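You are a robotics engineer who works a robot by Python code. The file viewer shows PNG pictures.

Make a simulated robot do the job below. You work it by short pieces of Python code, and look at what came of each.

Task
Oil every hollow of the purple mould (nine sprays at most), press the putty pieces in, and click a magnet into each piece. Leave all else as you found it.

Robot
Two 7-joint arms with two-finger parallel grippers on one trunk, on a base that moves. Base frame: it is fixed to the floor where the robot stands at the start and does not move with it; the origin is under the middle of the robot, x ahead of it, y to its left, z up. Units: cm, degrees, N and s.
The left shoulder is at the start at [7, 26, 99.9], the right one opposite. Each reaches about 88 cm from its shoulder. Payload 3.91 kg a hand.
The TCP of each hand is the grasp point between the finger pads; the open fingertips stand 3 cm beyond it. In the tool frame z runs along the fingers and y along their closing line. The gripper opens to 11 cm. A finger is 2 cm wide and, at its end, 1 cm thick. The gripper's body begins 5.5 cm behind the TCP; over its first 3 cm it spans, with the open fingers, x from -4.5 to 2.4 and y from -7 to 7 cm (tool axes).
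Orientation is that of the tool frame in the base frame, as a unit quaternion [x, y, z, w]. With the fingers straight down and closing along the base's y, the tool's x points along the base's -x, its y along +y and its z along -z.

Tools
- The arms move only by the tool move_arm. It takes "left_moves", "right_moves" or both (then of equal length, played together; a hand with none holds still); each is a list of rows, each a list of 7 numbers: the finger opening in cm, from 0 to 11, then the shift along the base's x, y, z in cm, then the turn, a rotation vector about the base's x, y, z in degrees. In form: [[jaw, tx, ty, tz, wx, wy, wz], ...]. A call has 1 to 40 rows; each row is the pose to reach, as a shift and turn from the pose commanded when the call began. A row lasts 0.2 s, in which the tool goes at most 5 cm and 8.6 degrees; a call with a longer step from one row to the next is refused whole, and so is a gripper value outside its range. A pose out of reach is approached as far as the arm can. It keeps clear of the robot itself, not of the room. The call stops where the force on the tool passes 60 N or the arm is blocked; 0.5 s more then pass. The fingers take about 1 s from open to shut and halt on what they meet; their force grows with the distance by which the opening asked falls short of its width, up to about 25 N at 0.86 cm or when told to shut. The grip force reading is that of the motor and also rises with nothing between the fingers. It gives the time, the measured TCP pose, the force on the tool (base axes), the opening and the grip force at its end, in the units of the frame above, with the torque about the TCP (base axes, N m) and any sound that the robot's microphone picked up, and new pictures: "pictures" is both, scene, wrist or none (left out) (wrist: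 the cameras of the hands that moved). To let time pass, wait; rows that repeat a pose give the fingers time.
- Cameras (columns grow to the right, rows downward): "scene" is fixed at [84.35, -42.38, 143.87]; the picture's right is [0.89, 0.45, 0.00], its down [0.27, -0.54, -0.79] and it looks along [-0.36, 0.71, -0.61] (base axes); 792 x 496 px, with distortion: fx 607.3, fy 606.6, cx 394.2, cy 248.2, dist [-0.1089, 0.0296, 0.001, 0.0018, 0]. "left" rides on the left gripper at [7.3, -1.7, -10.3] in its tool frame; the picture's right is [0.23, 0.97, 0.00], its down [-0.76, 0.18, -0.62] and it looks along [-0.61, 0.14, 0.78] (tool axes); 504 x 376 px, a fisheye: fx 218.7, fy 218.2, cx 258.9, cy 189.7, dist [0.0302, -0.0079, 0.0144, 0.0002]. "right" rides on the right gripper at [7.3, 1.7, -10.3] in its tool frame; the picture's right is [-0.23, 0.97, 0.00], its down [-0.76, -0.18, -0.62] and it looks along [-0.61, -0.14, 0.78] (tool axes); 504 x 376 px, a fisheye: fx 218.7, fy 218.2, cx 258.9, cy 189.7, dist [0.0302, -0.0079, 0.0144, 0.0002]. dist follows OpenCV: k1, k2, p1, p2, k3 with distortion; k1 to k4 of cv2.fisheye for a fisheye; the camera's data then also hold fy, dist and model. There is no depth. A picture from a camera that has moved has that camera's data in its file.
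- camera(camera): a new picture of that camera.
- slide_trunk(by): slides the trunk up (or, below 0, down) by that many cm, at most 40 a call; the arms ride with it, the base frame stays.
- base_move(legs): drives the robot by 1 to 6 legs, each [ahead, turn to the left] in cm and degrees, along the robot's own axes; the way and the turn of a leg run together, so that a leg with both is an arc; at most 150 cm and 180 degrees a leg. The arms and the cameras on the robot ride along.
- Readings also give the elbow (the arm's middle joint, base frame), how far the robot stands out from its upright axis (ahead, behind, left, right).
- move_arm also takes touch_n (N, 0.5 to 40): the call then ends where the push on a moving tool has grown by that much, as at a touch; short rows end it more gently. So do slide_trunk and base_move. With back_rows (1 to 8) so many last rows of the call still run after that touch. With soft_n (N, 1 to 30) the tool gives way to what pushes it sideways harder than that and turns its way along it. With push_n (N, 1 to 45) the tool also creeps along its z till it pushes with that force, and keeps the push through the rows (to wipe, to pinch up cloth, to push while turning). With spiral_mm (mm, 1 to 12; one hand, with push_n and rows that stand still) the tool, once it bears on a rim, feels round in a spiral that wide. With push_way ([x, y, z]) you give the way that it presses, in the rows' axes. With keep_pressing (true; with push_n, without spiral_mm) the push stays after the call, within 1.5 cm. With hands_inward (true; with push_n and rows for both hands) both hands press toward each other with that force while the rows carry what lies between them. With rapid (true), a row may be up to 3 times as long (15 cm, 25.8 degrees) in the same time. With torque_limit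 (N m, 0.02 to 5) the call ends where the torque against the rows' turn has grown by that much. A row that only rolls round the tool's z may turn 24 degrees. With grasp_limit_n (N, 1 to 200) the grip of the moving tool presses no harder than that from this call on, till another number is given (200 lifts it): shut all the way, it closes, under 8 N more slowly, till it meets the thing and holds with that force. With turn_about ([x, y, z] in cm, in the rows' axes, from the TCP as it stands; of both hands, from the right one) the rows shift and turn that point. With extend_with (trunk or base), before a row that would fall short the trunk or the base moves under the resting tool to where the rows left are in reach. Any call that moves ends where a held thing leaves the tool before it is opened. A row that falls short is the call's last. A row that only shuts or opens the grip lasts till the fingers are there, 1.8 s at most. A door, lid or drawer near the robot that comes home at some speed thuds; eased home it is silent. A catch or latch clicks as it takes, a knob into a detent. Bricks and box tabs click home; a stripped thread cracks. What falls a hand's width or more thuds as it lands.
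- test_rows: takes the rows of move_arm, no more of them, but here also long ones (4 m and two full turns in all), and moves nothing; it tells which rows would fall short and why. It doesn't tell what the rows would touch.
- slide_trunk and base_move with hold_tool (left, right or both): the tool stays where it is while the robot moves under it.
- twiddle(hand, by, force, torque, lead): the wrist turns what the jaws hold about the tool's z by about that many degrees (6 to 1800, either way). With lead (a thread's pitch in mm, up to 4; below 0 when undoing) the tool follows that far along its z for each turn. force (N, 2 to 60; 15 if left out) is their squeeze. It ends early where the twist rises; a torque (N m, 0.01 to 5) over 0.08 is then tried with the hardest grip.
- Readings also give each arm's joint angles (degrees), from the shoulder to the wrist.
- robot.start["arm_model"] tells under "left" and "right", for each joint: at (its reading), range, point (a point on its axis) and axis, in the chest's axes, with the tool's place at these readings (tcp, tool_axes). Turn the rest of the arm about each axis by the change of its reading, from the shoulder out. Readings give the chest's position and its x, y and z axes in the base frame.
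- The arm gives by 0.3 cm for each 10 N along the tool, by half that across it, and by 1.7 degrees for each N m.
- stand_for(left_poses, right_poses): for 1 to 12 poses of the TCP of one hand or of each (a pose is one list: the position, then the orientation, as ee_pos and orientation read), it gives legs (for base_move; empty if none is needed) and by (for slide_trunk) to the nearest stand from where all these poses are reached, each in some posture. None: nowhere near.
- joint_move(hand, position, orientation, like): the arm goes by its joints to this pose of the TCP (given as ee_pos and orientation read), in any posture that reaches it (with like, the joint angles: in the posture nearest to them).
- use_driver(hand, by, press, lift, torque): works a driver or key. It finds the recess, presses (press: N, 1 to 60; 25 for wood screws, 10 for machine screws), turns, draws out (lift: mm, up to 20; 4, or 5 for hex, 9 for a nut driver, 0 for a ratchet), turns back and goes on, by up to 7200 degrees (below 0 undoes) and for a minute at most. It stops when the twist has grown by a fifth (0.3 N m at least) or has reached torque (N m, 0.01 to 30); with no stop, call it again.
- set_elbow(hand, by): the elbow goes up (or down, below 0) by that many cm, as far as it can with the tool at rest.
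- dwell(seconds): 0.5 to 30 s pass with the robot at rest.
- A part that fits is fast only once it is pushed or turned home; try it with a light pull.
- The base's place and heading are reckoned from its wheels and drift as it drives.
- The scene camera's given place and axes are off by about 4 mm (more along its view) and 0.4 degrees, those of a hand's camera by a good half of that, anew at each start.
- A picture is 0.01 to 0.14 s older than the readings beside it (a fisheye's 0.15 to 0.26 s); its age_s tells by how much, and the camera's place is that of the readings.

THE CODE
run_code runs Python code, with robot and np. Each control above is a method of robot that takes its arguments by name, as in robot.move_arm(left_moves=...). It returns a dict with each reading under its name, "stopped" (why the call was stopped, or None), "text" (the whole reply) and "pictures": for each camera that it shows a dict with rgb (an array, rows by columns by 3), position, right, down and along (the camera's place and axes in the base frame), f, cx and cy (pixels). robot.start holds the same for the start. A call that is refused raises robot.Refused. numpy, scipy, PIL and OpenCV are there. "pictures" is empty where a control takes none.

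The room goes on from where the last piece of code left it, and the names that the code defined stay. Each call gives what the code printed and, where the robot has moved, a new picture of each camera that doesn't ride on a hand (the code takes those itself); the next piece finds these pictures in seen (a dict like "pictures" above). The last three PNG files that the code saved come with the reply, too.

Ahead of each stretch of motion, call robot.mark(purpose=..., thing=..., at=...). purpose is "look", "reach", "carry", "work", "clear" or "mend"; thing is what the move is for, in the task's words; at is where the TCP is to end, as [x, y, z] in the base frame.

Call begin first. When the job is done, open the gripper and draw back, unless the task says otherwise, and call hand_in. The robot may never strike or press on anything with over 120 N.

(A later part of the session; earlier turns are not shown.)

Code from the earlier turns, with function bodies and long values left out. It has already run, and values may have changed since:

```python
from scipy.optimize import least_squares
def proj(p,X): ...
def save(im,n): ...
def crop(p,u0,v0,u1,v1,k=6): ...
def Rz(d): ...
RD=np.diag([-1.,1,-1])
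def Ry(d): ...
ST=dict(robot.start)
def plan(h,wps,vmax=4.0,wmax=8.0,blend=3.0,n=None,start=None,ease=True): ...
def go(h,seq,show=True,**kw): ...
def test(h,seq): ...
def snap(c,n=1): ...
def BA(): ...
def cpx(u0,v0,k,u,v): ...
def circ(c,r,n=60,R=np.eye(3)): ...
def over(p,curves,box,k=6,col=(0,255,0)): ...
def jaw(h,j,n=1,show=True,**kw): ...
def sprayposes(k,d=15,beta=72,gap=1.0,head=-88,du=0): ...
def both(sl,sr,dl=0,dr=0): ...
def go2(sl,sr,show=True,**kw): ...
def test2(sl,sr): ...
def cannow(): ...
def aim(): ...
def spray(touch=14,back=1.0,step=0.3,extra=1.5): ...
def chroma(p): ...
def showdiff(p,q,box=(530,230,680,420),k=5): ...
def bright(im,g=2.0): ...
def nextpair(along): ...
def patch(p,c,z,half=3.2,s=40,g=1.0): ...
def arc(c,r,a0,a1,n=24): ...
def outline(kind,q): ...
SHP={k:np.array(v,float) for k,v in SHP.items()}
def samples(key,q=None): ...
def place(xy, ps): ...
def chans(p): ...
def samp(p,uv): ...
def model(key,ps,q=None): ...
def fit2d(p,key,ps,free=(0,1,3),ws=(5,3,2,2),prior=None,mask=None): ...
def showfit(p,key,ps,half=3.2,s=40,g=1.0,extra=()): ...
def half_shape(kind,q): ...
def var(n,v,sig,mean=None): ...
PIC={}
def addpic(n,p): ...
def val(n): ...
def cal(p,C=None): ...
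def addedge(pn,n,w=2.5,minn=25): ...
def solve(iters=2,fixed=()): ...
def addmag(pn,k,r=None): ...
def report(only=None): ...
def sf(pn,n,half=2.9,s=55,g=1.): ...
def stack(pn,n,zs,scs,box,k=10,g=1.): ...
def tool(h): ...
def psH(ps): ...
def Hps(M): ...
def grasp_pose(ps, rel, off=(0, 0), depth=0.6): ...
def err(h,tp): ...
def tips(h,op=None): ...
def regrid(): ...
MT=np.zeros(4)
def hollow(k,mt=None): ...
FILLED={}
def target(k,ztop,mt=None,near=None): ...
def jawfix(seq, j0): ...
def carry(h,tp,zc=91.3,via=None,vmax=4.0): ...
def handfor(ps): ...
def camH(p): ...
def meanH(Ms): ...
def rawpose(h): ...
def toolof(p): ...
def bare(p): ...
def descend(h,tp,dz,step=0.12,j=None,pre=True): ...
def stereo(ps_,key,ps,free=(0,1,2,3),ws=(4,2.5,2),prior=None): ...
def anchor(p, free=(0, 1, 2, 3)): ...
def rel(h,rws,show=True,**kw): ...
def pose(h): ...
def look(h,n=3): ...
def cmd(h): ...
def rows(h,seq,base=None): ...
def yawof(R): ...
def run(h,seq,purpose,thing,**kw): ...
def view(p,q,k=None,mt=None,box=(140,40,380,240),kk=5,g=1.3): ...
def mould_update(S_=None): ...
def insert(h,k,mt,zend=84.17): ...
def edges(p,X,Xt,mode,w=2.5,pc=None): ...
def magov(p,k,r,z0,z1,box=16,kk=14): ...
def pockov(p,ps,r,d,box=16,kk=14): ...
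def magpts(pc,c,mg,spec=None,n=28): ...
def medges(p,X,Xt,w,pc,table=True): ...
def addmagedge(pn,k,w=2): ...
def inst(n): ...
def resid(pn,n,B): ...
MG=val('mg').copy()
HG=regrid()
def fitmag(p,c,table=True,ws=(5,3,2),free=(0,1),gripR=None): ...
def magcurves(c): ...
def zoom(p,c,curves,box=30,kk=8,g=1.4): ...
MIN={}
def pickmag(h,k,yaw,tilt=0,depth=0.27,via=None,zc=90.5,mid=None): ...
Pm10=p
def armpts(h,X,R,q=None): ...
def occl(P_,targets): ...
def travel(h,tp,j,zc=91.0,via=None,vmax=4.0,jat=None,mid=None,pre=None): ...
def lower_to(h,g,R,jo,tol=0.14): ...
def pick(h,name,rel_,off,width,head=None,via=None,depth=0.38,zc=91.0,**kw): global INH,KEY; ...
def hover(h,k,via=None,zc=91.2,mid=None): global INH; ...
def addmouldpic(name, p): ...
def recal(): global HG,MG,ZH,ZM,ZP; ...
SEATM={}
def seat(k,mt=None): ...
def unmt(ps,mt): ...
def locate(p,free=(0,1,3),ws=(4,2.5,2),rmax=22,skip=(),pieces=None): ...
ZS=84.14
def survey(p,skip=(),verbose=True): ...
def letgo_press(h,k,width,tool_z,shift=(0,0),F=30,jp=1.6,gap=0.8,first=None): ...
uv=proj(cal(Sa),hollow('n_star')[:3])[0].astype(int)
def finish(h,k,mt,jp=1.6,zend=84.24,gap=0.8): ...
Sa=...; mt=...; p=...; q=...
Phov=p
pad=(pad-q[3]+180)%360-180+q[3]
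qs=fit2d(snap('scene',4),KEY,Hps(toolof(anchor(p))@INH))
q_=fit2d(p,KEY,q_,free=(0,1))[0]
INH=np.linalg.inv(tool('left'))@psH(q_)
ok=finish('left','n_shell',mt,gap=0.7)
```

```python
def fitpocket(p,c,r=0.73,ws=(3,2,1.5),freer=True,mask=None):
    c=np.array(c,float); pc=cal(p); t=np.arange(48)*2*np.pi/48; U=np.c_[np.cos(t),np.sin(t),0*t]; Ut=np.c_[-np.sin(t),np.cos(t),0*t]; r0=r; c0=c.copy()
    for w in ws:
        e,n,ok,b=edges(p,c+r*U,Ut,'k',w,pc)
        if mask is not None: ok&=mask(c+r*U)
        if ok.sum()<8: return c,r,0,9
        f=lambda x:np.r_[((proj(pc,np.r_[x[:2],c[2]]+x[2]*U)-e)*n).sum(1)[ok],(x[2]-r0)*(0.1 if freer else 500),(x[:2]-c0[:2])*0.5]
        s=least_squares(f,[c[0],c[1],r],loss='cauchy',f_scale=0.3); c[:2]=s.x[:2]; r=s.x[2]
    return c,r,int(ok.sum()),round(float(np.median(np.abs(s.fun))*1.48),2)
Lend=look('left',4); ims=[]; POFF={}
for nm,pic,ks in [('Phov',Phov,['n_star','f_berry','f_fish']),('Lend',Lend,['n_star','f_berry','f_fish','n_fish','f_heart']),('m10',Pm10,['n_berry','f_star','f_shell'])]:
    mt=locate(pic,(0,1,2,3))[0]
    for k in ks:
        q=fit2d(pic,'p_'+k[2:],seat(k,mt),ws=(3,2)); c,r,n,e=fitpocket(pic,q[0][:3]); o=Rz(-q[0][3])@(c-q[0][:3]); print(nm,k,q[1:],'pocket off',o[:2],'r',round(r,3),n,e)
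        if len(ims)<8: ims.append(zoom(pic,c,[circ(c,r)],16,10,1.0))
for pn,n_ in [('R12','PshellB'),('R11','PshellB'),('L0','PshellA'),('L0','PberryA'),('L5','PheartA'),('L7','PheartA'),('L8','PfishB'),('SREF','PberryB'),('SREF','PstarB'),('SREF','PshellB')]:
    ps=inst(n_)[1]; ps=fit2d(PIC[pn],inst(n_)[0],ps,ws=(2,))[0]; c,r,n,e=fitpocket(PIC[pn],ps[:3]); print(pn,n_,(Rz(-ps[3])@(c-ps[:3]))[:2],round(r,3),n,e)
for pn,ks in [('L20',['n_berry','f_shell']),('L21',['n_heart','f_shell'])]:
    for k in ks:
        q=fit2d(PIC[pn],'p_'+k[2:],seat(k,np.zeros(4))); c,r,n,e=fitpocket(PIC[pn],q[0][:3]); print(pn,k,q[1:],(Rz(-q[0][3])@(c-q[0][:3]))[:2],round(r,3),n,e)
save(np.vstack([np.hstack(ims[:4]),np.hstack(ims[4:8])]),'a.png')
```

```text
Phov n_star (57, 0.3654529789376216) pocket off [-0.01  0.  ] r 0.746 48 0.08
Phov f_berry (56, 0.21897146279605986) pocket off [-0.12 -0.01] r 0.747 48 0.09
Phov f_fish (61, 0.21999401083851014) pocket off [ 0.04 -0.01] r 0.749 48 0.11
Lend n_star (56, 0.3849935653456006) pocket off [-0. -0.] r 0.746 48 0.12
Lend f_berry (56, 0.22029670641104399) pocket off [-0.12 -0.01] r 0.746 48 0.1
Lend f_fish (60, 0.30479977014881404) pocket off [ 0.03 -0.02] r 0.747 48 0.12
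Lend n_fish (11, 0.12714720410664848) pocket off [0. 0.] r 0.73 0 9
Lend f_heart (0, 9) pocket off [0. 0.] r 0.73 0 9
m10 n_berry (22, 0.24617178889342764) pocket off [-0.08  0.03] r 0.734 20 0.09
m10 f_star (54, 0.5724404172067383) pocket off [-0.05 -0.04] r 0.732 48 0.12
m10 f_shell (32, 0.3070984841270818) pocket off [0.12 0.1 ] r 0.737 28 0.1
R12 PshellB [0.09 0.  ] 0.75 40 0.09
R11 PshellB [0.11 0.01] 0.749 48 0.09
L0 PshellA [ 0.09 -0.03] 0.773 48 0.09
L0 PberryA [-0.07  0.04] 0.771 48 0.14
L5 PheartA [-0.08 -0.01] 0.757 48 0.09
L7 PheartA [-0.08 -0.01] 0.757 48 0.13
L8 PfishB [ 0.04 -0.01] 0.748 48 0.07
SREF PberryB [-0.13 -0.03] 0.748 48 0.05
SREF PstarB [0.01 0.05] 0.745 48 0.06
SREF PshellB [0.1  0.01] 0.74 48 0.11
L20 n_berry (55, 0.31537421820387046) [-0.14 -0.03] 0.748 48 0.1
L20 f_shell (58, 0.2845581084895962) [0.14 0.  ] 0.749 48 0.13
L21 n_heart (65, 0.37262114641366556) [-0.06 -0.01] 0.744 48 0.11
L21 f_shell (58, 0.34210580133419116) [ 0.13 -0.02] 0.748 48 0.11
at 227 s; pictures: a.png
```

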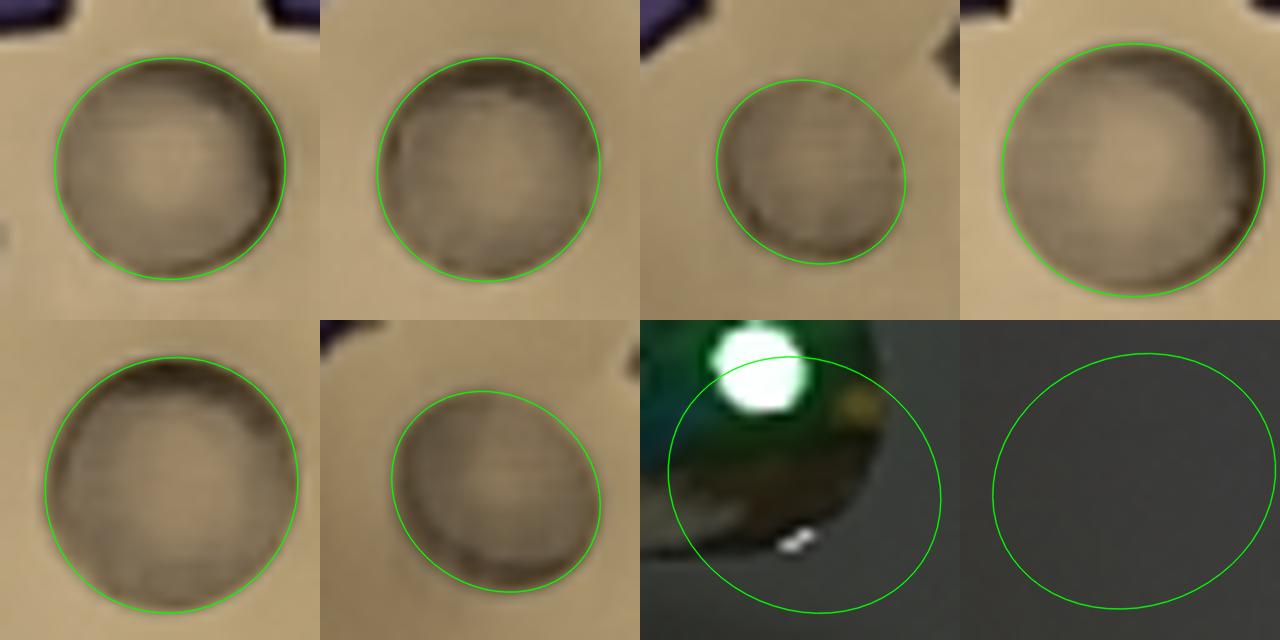

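```python
POFF={'star':0,'berry':-0.12,'fish':0.04,'shell':0.11,'heart':-0.07}; PR=0.748
def pocket(ps,k): return place(np.array([[POFF[k[2:]],0]]),ps)[0]
YIN={'left':0.0,'right':0.04}
def pickmag(h,k,yaw,tilt=0,depth=0.3,via=None,zc=90.0,mid=None,**kw):
    c=inst('M'+k)[1]; R=Rz(yaw)@Ry(-tilt)@RD; jo=2.6
    gp=lambda c:c+[0,0,MG[1]/2-depth]-3*R[:,2]
    run(h,travel(h,(gp(c)+[0,0,0.9],R),jo,via=via,zc=zc,mid=mid,**kw),'reach','magnet')
    p=look(h); q=fitmag(p,c); print('seen',q,'d',q[0]-c); im=zoom(p,c,magcurves(q[0]),24,8)
    assert q[1]>15 and np.abs(q[0]-c).max()<0.5
    lower_to(h,gp(0.7*q[0]+0.3*c),R,jo,0.12); z1=pose(h)[0][2]
    jaw(h,0.)
    p=look(h); G=tool(h); q=fitmag(p,q[0],gripR=G[:3,:3]); MIN[h]=(np.linalg.inv(G)@np.r_[q[0],1])[:3]
    print('gripped',q,'in hand',MIN[h],'grip depth',round(3-MIN[h][2]+MG[1]/2,2))
    save(np.hstack([im,zoom(p,q[0],magcurves(q[0]),24,8)]),'a.png')
    assert 1.1<ST[h+'_opening']<1.5
    return p
def maginhand(p,h):
    # the magnet's place along the tool's x from its outline; y by the fingers, z from the pick
    G=tool(h); m=MIN[h].copy(); m[1]=YIN[h]; pc=cal(p)
    for w in (3,2,1.5):
        c=(G@np.r_[m,1])[:3]; X,Xt,spec=magpts(pc,c,MG,n=48); e,n,ok,b=medges(p,X,Xt,w,pc,False); ok&=np.abs((X-c)@G[:3,1])<0.45
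        if ok.sum()<5: return m,0,9
        def f(x):
            cc=(G@np.r_[x[0],m[1],m[2],1])[:3]; return ((proj(pc,magpts(pc,cc,MG,spec)[0])-e)*n).sum(1)[ok]
        s=least_squares(f,[m[0]],loss='cauchy',f_scale=0.4); m[0]=s.x[0]
    return m,int(ok.sum()),round(float(np.median(np.abs(s.fun))*1.48),2)
def findpocket(p,h,k):
    mt,ks,e=locate(p,(0,1,2,3),pieces=True); pred=pocket(seat(k,mt),k)
    q=fit2d(p,'p_'+k[2:],seat(k,mt),ws=(2.5,2),prior=[.1,.1,1.]); own=pocket(q[0],k)
    G=tool(h); Gi=np.linalg.inv(G); pc=cal(p); cm=(G@np.r_[MIN[h],1])[:3]; cam=pc['position']
    def mask(X):
        ok=np.ones(len(X),bool)
        for z in (cm[2]-MG[1]/2,cm[2],cm[2]+MG[1]/2):
            Y=cam+(X-cam)*((z-cam[2])/(X[:,2]-cam[2]))[:,None]; ok&=np.linalg.norm((Y-cm)[:,:2],axis=1)>MG[0]+0.12
        for z in G[2,3]-np.array([3,2,1,0]):
            Y=cam+(X-cam)*((z-cam[2])/(X[:,2]-cam[2]))[:,None]; Yt=Y@Gi[:3,:3].T+Gi[:3,3]; ok&=~((np.abs(Yt[:,0])<1.1)&(np.abs(Yt[:,1])>0.55))
        return ok
    c,r,n,e2=fitpocket(p,(pred+own)/2,PR,ws=(2,1.5),freer=False,mask=mask)
    print('mould',mt-MT,sum(ks.values()),e,'| own outline',(own-pred)[:2],q[1:],'| rim',(c-pred)[:2],n,e2)
    w=np.array([1.,0.6 if q[1]>=20 else 0,(1.5 if n>=14 else 0.7) if n>=8 and e2<0.3 else 0]); return np.average([pred,own,c],0,w),mt
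def hovermag(h,k,R=None,via=None,zc=90.0,mid=None,gap=0.7):
    R=Rz(yawof(pose(h)[1]))@RD if R is None else R
    m=MIN[h].copy(); m[1]=YIN[h]; c=pocket(seat(k),k)+[0,0,gap+MG[1]/2]
    run(h,travel(h,(c-R@m,R),0.,via=via,zc=zc,mid=mid),'carry','magnet to the '+k[2:].replace('berry','drop')+' putty piece')
    return measure(h,k)
def measure(h,k,name='b.png'):
    p=look(h,4); m,n,e=maginhand(p,h); print('magnet in hand',m,n,e); MIN[h]=m
    c,mt=findpocket(p,h,k); cm=(tool(h)@np.r_[m,1])[:3]; d=c-cm+[0,0,MG[1]/2]; print('rim less magnet bottom',d)
    save(zoom(p,cm,magcurves(cm)+[circ(c,PR)],42,10,1.3),name)
    return p,d
p=pickmag('left','m3',100.4)
Sa,mt,n,e=mould_update(); print(mt,n,e); survey(Sa)
p,d=hovermag('left','f_fish')
```

```text
t 228.7 stopped: None {"left joints allow a turn about the tool's z of": [80.0, -280.0]}
  left [67.86, 41.17, 86.46] F [0.1, -0.5, -0.1] open 2.64 0.1 q [80.7, 22.1, -125.8, 104.7, -53.3, -17.9, -97.3]
seen (array([68.17, 41.15, 82.51]), 36, 0.12) d [ 0.12 -0.    0.  ]
at grasp, err [ 0.08  0.09  0.01 -0.27  0.32 -0.18]
t 230.4 stopped: None {"left joints allow a turn about the tool's z of": [80.0, -280.0]}
  left [68.17, 41.32, 85.51] F [-0.3, 0.0, 1.3] open 1.3 25.3 q [78.2, 22.7, -123.3, 101.9, -54.5, -17.7, -100.8]
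gripped (array([68.25, 41.19, 82.51]), 22, 0.18) in hand [ 0.   -0.05  3.  ] grip depth 0.31
[0.01 0.05 0.   0.19] 514 0.1
scene {'f_shell': array([-0.01, -0.08,  1.07]), 'n_heart': array([ 0.01, -0.02, -0.9 ]), 'f_heart': array([-0.  ,  0.03, -1.  ]), 'f_fish': array([ 0.03,  0.11, -0.22]), 'f_berry': array([0.07, 0.03, 0.22]), 'n_star': array([ 0.03,  0.13, -0.29]), 'n_fish': array([-0.02, -0.02, -0.04]), 'n_shell': array([0.01, 0.06, 1.28])}
t 232.4 stopped: None {"left joints allow a turn about the tool's z of": [70.0, -310.0]}
  left [84.39, 39.32, 88.03] F [-0.7, 0.7, 0.1] open 1.3 24.8 q [81.1, 8.4, -121.7, 64.2, -56.6, 5.3, -117.5]
magnet in hand [-0.01  0.    3.  ] 20 0.47
mould [ 0.05  0.06 -0.12  0.14] 235 0.26 | own outline [-0.04 -0.02] (23, 0.22816720903963128) | rim [-0.02 -0.01] 0 9
rim less magnet bottom [-0.28  0.16 -0.66]
at 232 s; pictures: scene, a.png, b.png
```

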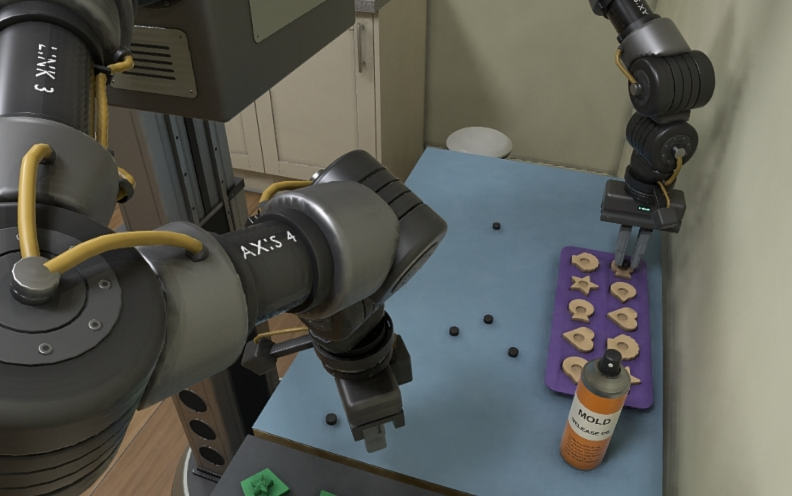

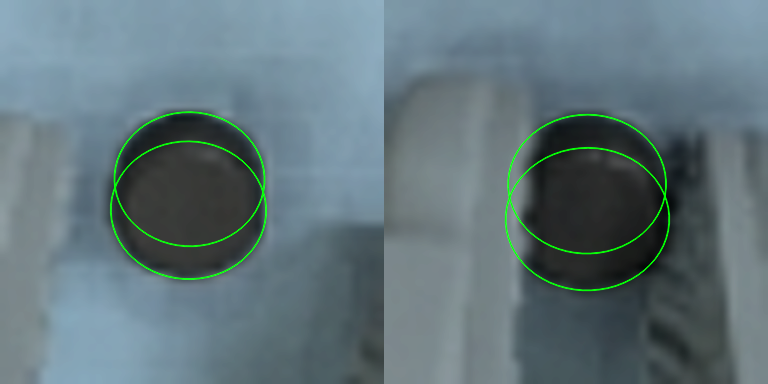

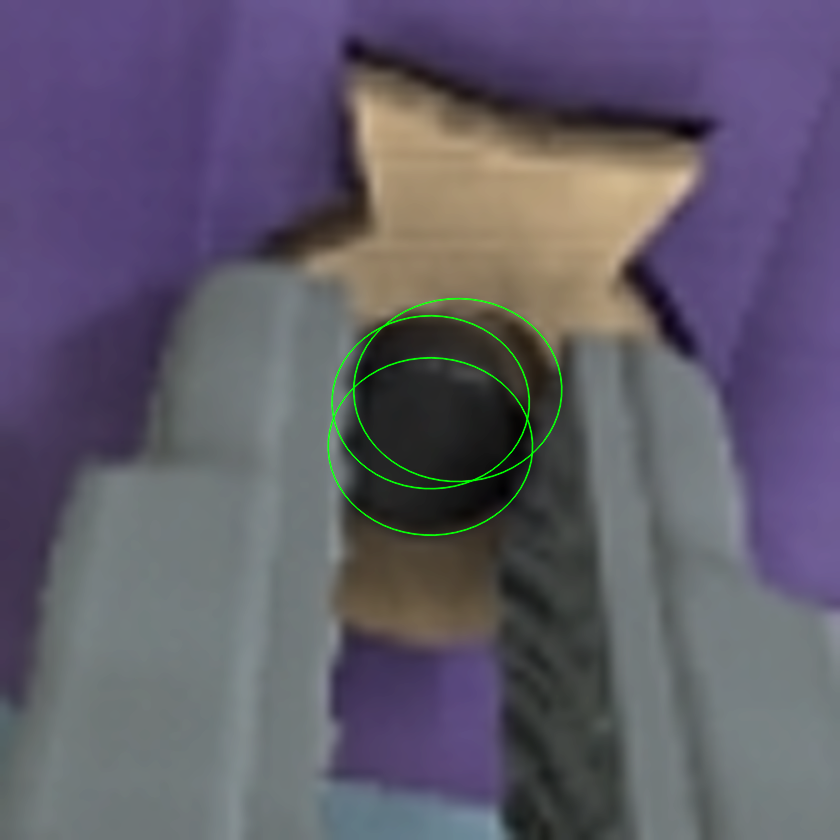

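```python
p=look('left',8); c,mt=findpocket(p,'left','f_fish'); cm=(tool('left')@np.r_[MIN['left'],1])[:3]
save(np.hstack([zoom(p,cm,[],22,16,1.5),zoom(p,cm,[circ(c,PR),place(outline('fish',SHP['p_fish']),seat('f_fish',mt))],22,16,1.5)]),'a.png')
save(bright(over(cal(p),[circ(pocket(seat(k,mt),k),PR) for k in HG]+[place(outline(k[2:],SHP['p_'+k[2:]]),seat(k,mt)) for k in HG],(200,0,400,200),6),1.2),'b.png')
for k in ['f_berry','n_star','n_shell']:
    cc=pocket(seat(k,mt),k); r_=fitpocket(p,cc); print(k,r_[0]-cc,r_[1:])
```

```text
mould [ 0.05  0.06 -0.12  0.14] 235 0.26 | own outline [-0.04 -0.03] (22, 0.2717321571953242) | rim [-0.02 -0.01] 0 9
f_berry [-0.01  0.    0.  ] (np.float64(0.7446488372810856), 48, 0.08)
n_star [ 0.01 -0.02  0.  ] (np.float64(0.7446185627619769), 48, 0.09)
n_shell [0.04 0.01 0.  ] (np.float64(0.7440257457686072), 48, 0.13)
at 232 s; pictures: a.png, b.png
```

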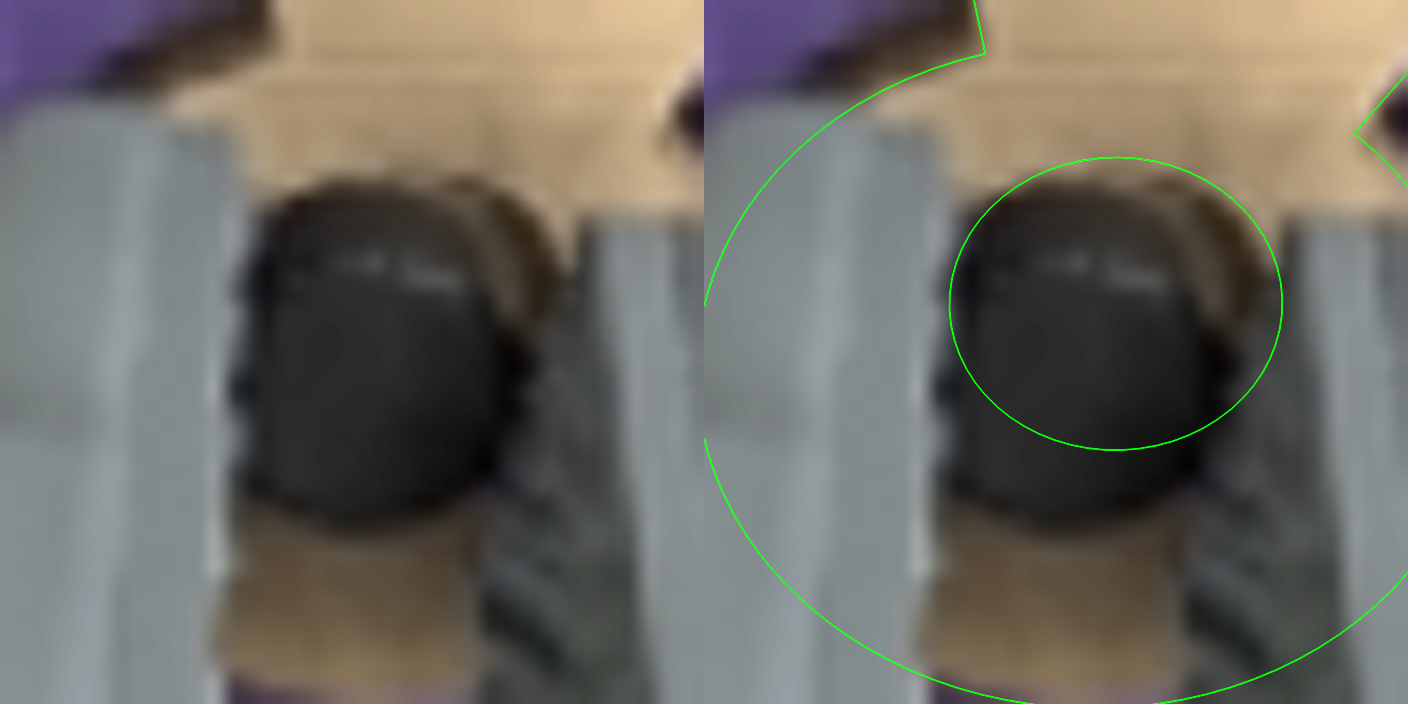

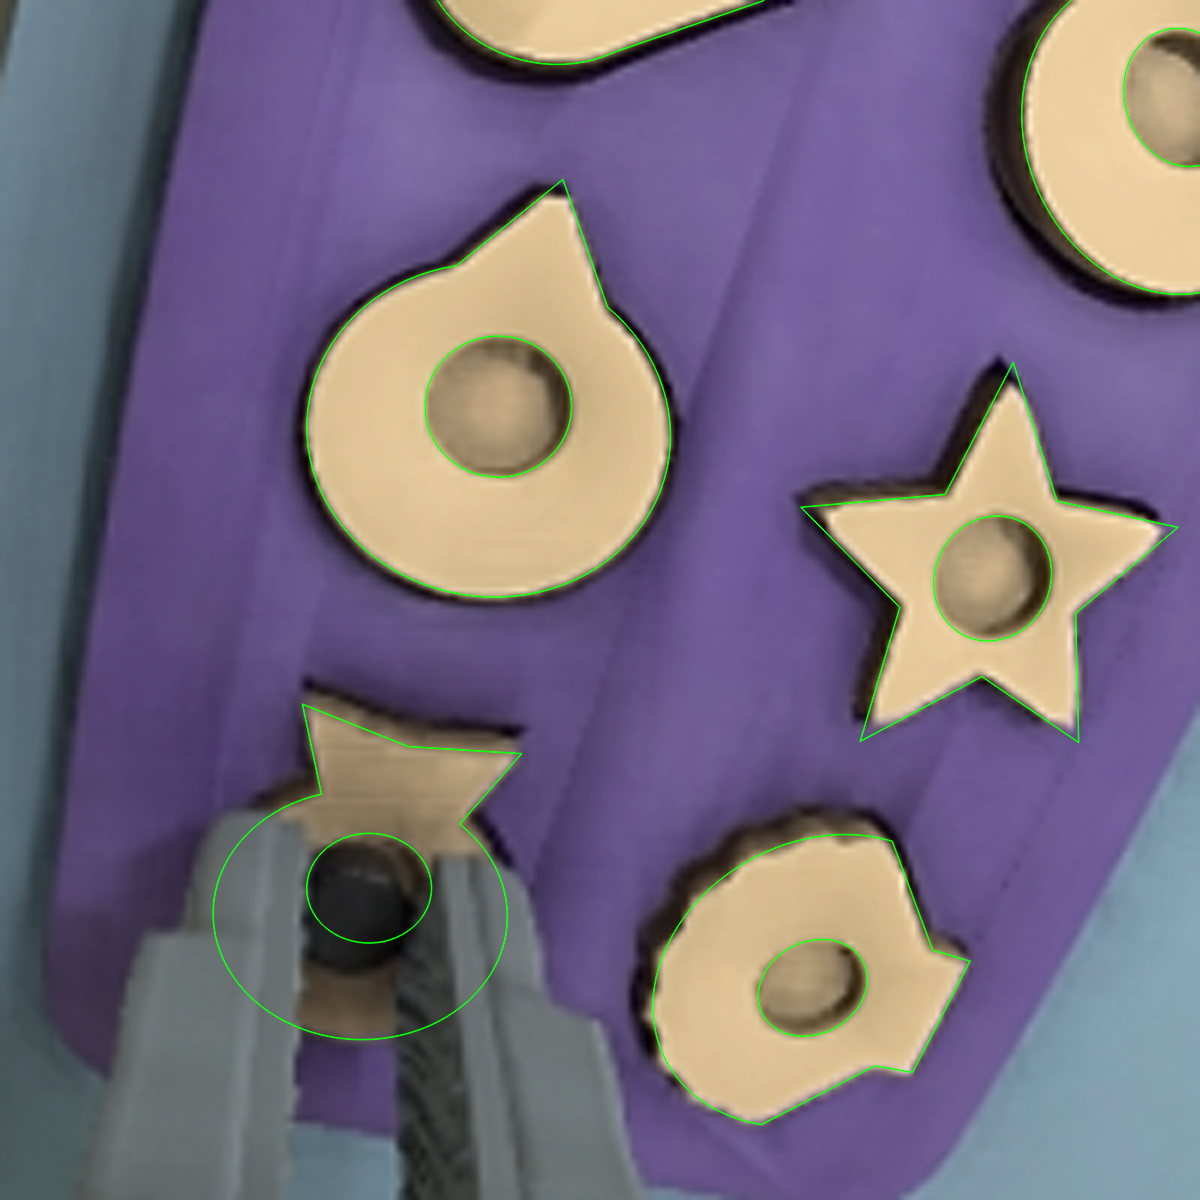

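```python
def nudge(h,d,above=0.22):
    z=d[2]+above
    rel(h,[[0,d[0]*.7,d[1]*.7,z*.55],[0,d[0],d[1],z],[0,d[0],d[1],z]],show=False)
def drop_in(h,d,touch=6,over=0.55):
    zs=list(np.arange(d[2]+0.1,d[2]-over-0.01,-0.11)); 
    return rel(h,[[0,d[0],d[1],min(z,0)] for z in zs],touch_n=touch)
robot.mark(purpose='work',thing='click the magnet into the fish putty piece',at=[float(x) for x in pose('left')[0]+d-[0,0,0.35]])
nudge('left',d); p,d=measure('left','f_fish','a.png')
r=drop_in('left',d); print(r['left_moment'])
p,d=measure('left','f_fish')
```

```text
magnet in hand [-0.01  0.    3.  ] 21 0.47
mould [ 0.06 -0.04  0.02  0.  ] 206 0.22 | own outline [-0.04 -0.04] (23, 0.36023257040772777) | rim [ 0.   -0.01] 13 0.18
rim less magnet bottom [ 0.05 -0.13 -0.24]
t 234.6 stopped: None {"left joints allow a turn about the tool's z of": [70.0, -310.0], 'heard': 'snap'}
  left [83.81, 39.34, 87.25] F [0.9, 0.8, 3.6] open 1.3 24.7 q [80.3, 8.6, -121.8, 64.4, -55.9, 4.5, -117.4]
[0.0, 0.0, 0.02]
magnet in hand [-0.03  0.    3.  ] 22 0.25
mould [ 0.01  0.03 -0.03  0.07] 205 0.29 | own outline [-0.05 -0.06] (21, 0.24216161350055396) | rim [-0.03 -0.03] 0 9
rim less magnet bottom [0.14 0.03 0.17]
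at 235 s; pictures: scene, a.png, b.png
```

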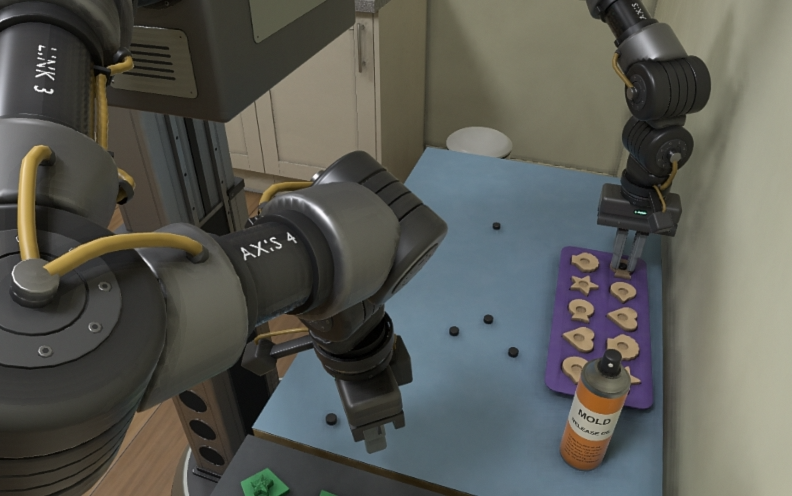

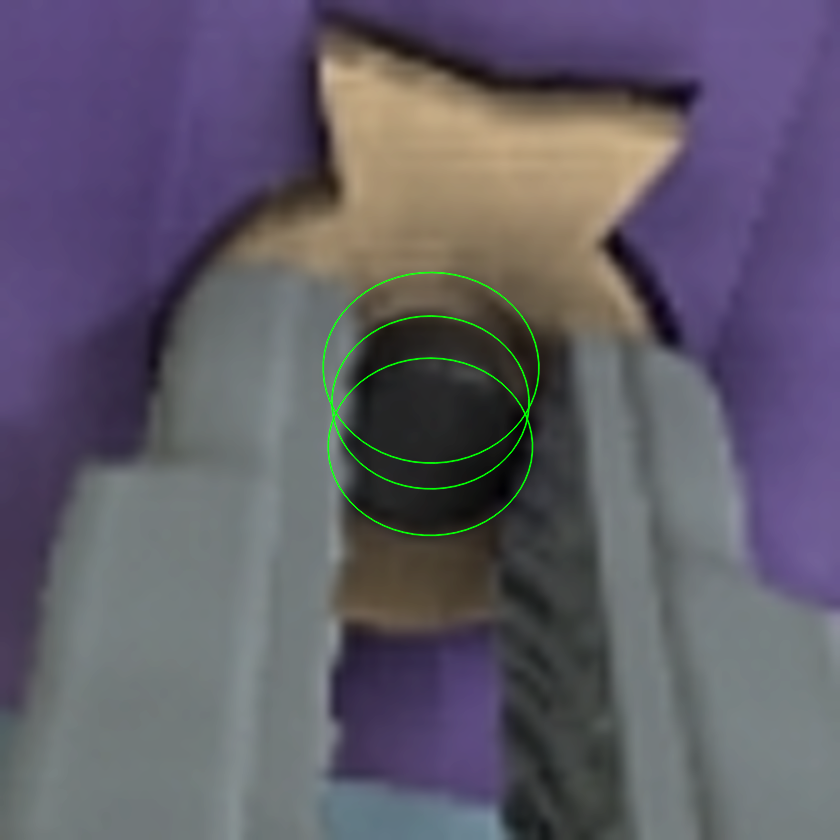

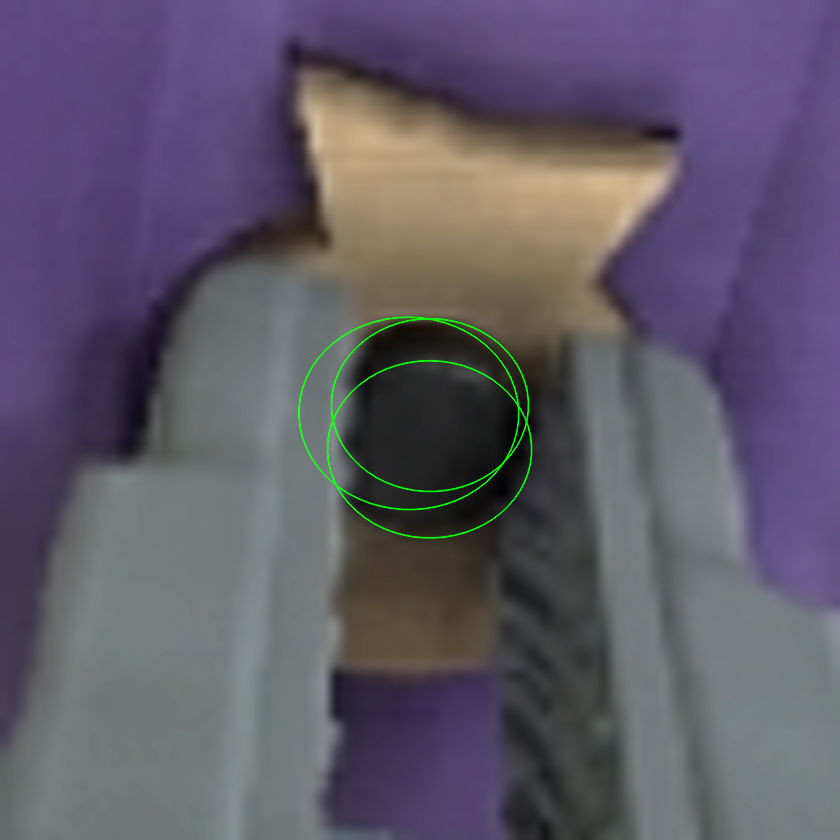

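```python
r=rel('left',[[0,0,0,0]]*3,push_n=14); print(r.get('left_mean force'))
p,d=measure('left','f_fish','a.png')
Fz=r['left_wrist_force'][2]
robot.mark(purpose='clear',thing='magnet in the fish putty piece',at=[float(x) for x in pose('left')[0]+[0,0,1.2]])
r=rel('left',[[0,0,0,Fz/30.],[2.6,0,0,Fz/30.],[2.6,0,0,Fz/24+0.6],[2.6,0,0,Fz/24+1.2],[2.6,0,0,Fz/24+1.2]])
p=look('left',5); Sa=snap('scene',5); mt=locate(p,(0,1,2,3),pieces=True)[0]
q=fit2d(p,'p_fish',seat('f_fish',mt)); c=pocket(q[0],'f_fish'); print(q,q[0]-seat('f_fish',mt))
cm=c+[0,0,-0.35+MG[1]/2]
cs=pocket(seat('f_fish'),'f_fish')+[0,0,-0.35+MG[1]/2]
save(np.vstack([np.hstack([zoom(p,cm,[],20,14,1.4),zoom(p,cm,[magcurves(cm)[0],circ(c,PR)],20,14,1.4)]),np.hstack([zoom(Sa,cs,[],14,20,1.4),zoom(Sa,cs,[magcurves(cs)[0],circ(cs+[0,0,0.35-MG[1]/2],PR)],14,20,1.4)])]),'b.png')
```

```text
t 235.4 stopped: None {"left joints allow a turn about the tool's z of": [70.0, -320.0]}
  left [83.82, 39.36, 87.21] F [1.7, 1.0, 12.0] open 1.3 25.0 q [80.2, 8.5, -121.9, 64.0, -55.8, 4.5, -117.6]
[2.0, 0.33, 9.98]
magnet in hand [-0.04  0.    3.  ] 21 0.2
mould [-0.03 -0.03 -0.11  0.09] 205 0.25 | own outline [-0.04 -0.06] (20, 0.23276198663255096) | rim [-0.02 -0.03] 0 9
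rim less magnet bottom [ 0.11 -0.    0.24]
t 236.8 stopped: None {"left joints allow a turn about the tool's z of": [70.0, -310.0]}
  left [83.82, 39.44, 88.35] F [0.8, 0.1, 0.3] open 2.55 0.0 q [81.6, 9.6, -121.2, 66.9, -56.7, 3.9, -116.4]
(array([ 83.98,  39.43,  84.38, -78.15]), 47, 0.31026567219926227) [-0.06 -0.04  0.    1.5 ]
at 237 s; pictures: scene, a.png, b.png
```

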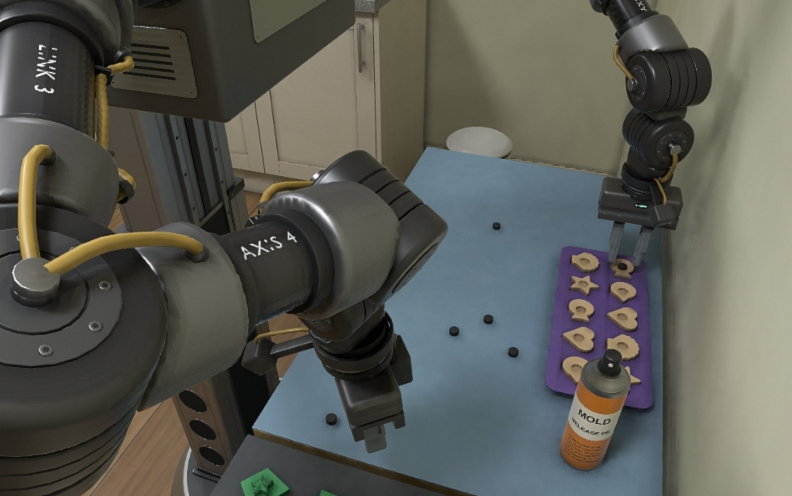

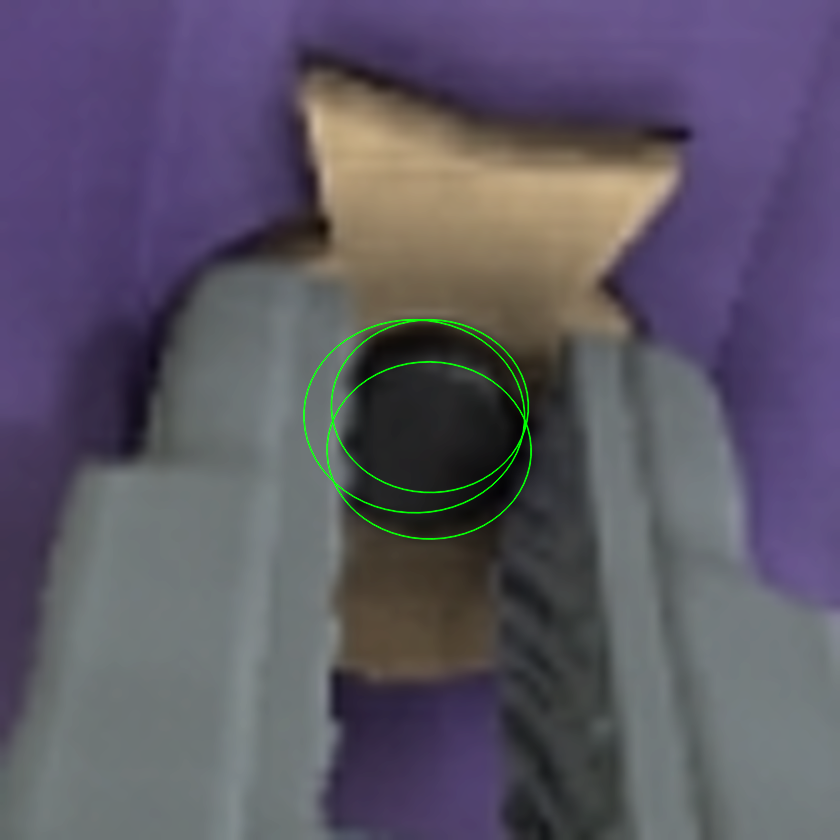

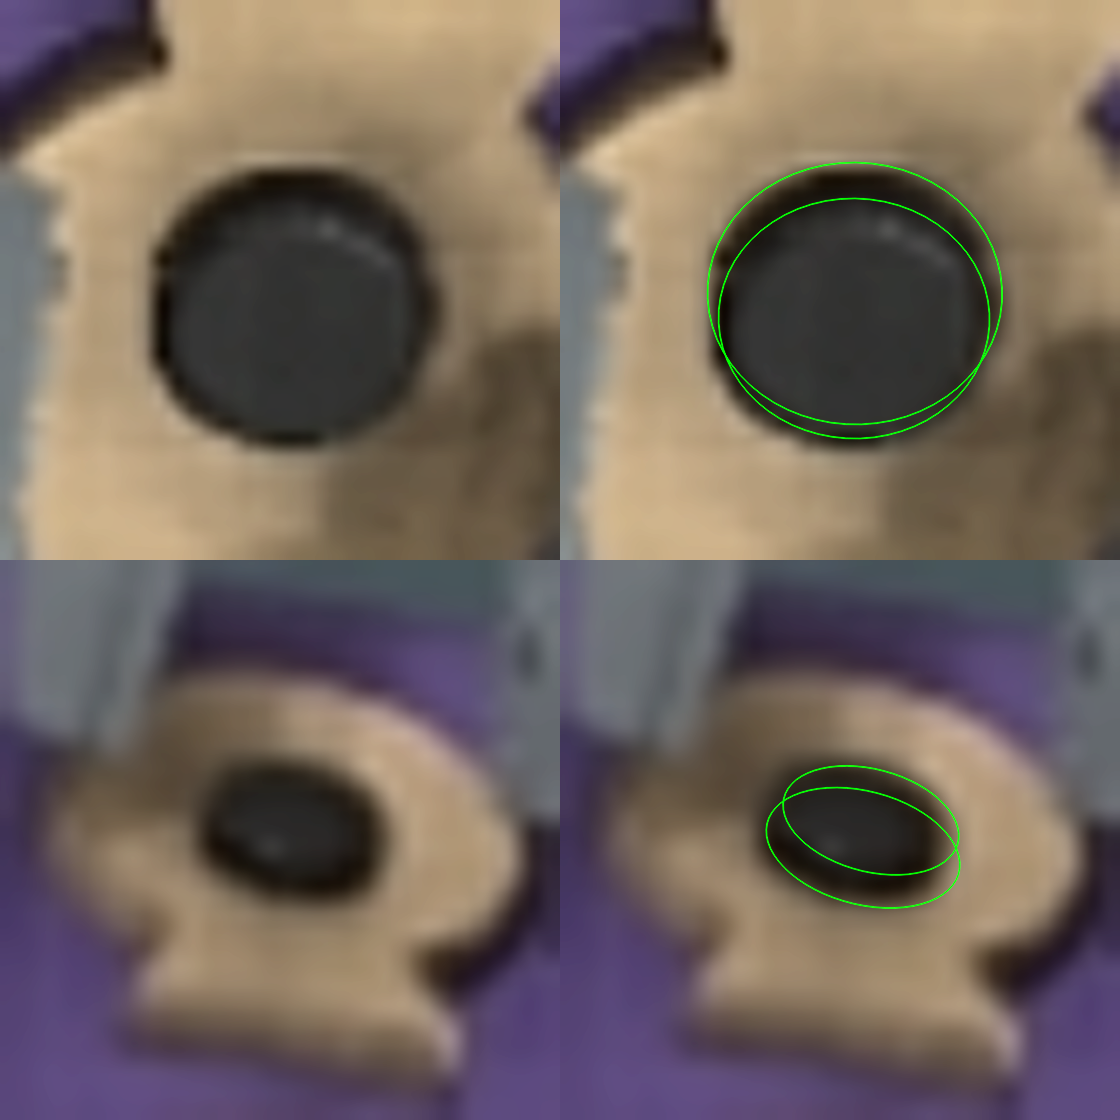

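```python
MAGIN={'f_fish':'snap'}
def setmag(h,k,d):
    robot.mark(purpose='work',thing='click the magnet into the '+k[2:].replace('berry','drop')+' putty piece',at=[float(round(x,1)) for x in pose(h)[0]+d-[0,0,0.3]])
    if np.linalg.norm(d[:2])>0.1:
        nudge(h,d); p,d=measure(h,k)
    r=drop_in(h,d,over=0.62); heard=r.get('heard'); p,d=measure(h,k)
    if heard: MAGIN[k]=heard
    return heard,p,d
p=pickmag('left','m2',100.4)
Sa,mt,n,e=mould_update(); print(mt,n,e); SEATM.pop('f_fish'); survey(Sa)
p,d=hovermag('left','f_berry',gap=0.65)
heard,p,d=setmag('left','f_berry',d)
if heard:
    S0_=snap('scene',4); P0_=p
    robot.mark(purpose='work',thing='check the magnet with a light pull',at=[float(x) for x in pose('left')[0]+[0,0,0.3]])
    Fz=max(0,ST['left_wrist_force'][2])/24
    r=rel('left',[[0,0,0,Fz+0.15]]+[[0,0,0,Fz+0.3]]*3); print(r.get('left_mean force'))
    p,d=measure('left','f_berry'); S1_=snap('scene',4)
    print(fit2d(S0_,'p_berry',seat('f_berry')),fit2d(S1_,'p_berry',seat('f_berry')))
    cm=(tool('left')@np.r_[MIN['left'],1])[:3]
    save(np.hstack([bright(crop(P0_,215,100,305,200,7),1.3),bright(crop(p,215,100,305,200,7),1.3)]),'c.png')
```

```text
t 238.9 stopped: None {"left joints allow a turn about the tool's z of": [80.0, -270.0]}
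  left [61.76, 43.3, 86.34] F [0.3, 0.9, 0.3] open 2.55 0.0 q [76.5, 29.0, -123.7, 115.1, -56.9, -26.7, -95.8]
seen (array([61.83, 43.28, 82.51]), 36, 0.19) d [-0.   -0.03  0.  ]
at grasp, err [ 0.06 -0.07 -0.15  0.1  -0.18  0.36]
  trimmed [ 0.04 -0.05  0.1  -0.4   0.06 -0.12]
t 241.1 stopped: None {"left joints allow a turn about the tool's z of": [80.0, -270.0]}
  left [61.79, 43.31, 85.64] F [-0.8, -0.6, -0.1] open 1.28 24.7 q [75.5, 29.1, -123.6, 113.7, -55.7, -27.0, -97.5]
gripped (array([61.89, 43.38, 82.51]), 22, 0.36) in hand [-0.16 -0.04  3.1 ] grip depth 0.22
[0.   0.05 0.   0.3 ] 513 0.12
scene {'f_shell': array([-0.02, -0.08,  0.63]), 'n_heart': array([ 0.  , -0.02, -0.95]), 'f_heart': array([-0.  ,  0.03, -0.95]), 'f_fish': array([-0.05,  0.04,  1.54]), 'f_berry': array([0.07, 0.03, 0.29]), 'n_star': array([ 0.04,  0.13, -0.35]), 'n_fish': array([-0.02, -0.02, -0.04]), 'n_shell': array([0.02, 0.06, 1.38])}
t 243.5 stopped: None {"left joints allow a turn about the tool's z of": [70.0, -320.0]}
  left [85.06, 33.56, 88.2] F [0.3, -0.2, 0.5] open 1.28 25.5 q [79.9, 0.9, -120.5, 57.7, -58.7, 6.8, -115.9]
magnet in hand [-0.17  0.    3.1 ] 21 0.25
mould [-0.09 -0.03 -0.13 -0.12] 252 0.18 | own outline [-0.02  0.  ] (20, 0.18678559096319247) | rim [ 0.02 -0.02] 18 0.23
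rim less magnet bottom [ 0.06 -0.15 -0.83]
magnet in hand [-0.17  0.    3.1 ] 17 0.24
mould [ 0.03 -0.12 -0.15 -0.04] 249 0.2 | own outline [-0.06 -0.01] (15, 0.2089553536871709) | rim [-0.03 -0.  ] 0 9
rim less magnet bottom [-0.04 -0.03 -0.17]
t 246.0 stopped: stopped in row 7 (left hand): the force on the tool changed by as much as was asked; the commanded pose now lies on the row's line, as far along as the tool got {"left joints allow a turn about the tool's z of": [70.0, -360.0], 'heard': 'snap'}
  left [85.11, 33.39, 87.39] F [-0.2, 0.6, 0.0] open 1.28 24.6 q [78.8, -0.2, -121.2, 55.5, -58.0, 7.3, -116.6]
magnet in hand [-0.22  0.    3.1 ] 22 0.4
mould [ 0.02 -0.03  0.01 -0.01] 224 0.2 | own outline [-0.06 -0.08] (14, 0.25169689478415175) | rim [-0.03 -0.04] 0 9
rim less magnet bottom [0.06 0.02 0.25]
t 246.9 stopped: None {"left joints allow a turn about the tool's z of": [70.0, -360.0]}
  left [85.07, 33.35, 87.77] F [0.2, -0.2, -0.5] open 1.28 24.7 q [79.2, 0.1, -120.8, 56.5, -58.3, 6.9, -116.1]
[-0.02, -0.13, 0.05]
magnet in hand [-0.22  0.    3.1 ] 22 0.45
mould [-0.02  0.    0.05 -0.09] 223 0.18 | own outline [0. 0.] (0, 9) | rim [0. 0.] 0 9
rim less magnet bottom [ 0.07  0.14 -0.12]
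(array([ 85.06,  33.12,  84.14, -77.43]), 18, 0.24023193170785748) (array([ 85.1 ,  33.4 ,  84.14, -77.89]), 18, 0.3179797173076111)
at 247 s; pictures: scene, a.png, b.png, c.png
```

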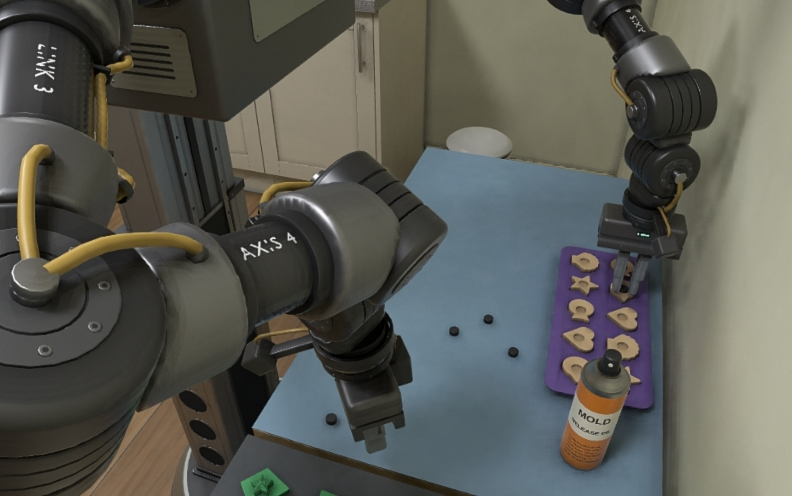

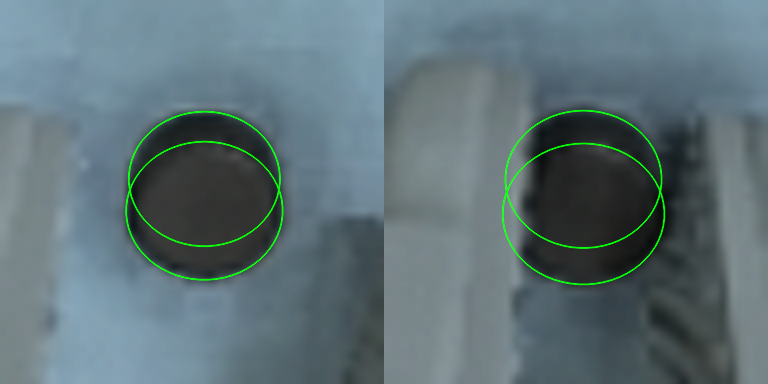

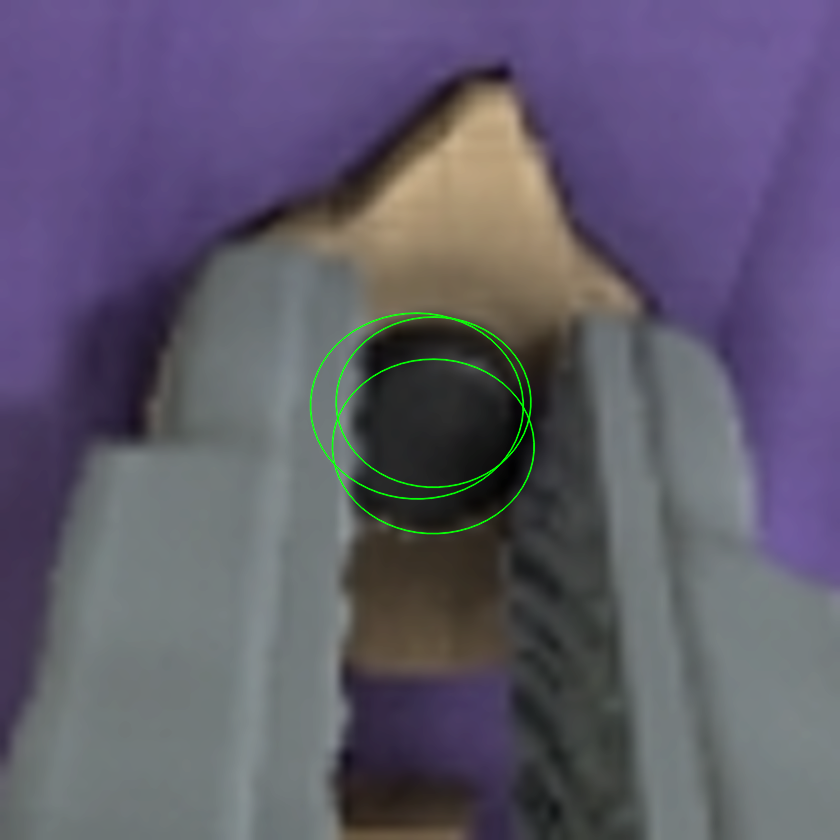

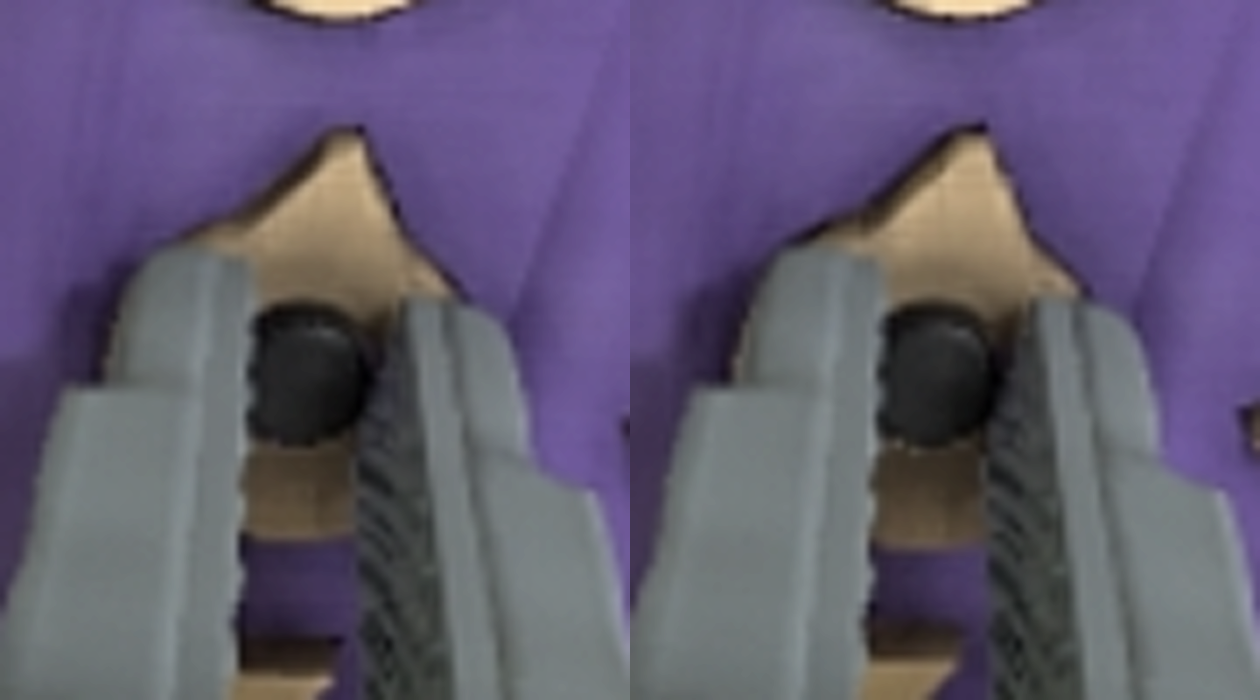

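```python
robot.mark(purpose='work',thing='press the drop putty piece home again',at=[85.1,33.5,87.1])
rel('left',[[0,0.03,0.03,-0.2],[0,0.05,0.05,-0.32],[1.9,0.05,0.05,-0.32]],show=False)
r=rel('left',[[1.9,0,0,-0.3]]*5,push_n=30); print(r.get('left_mean force'),pose('left')[0])
p=look('left',4); Sa=snap('scene',4); cs=pocket(seat('f_berry'),'f_berry')
save(np.hstack([bright(crop(p,215,100,305,200,7),1.3),zoom(Sa,cs,[],25,14)]),'c.png')
```

```text
t 249.2 stopped: None {"left joints allow a turn about the tool's z of": [70.0, -360.0]}
  left [85.27, 33.34, 87.13] F [-4.7, 3.5, 31.2] open 1.87 0.1 q [78.2, -1.1, -121.8, 52.9, -57.8, 8.4, -117.7]
[-2.8, 1.68, 24.99] [85.24 33.38 87.08]
at 249 s; pictures: scene, c.png
```

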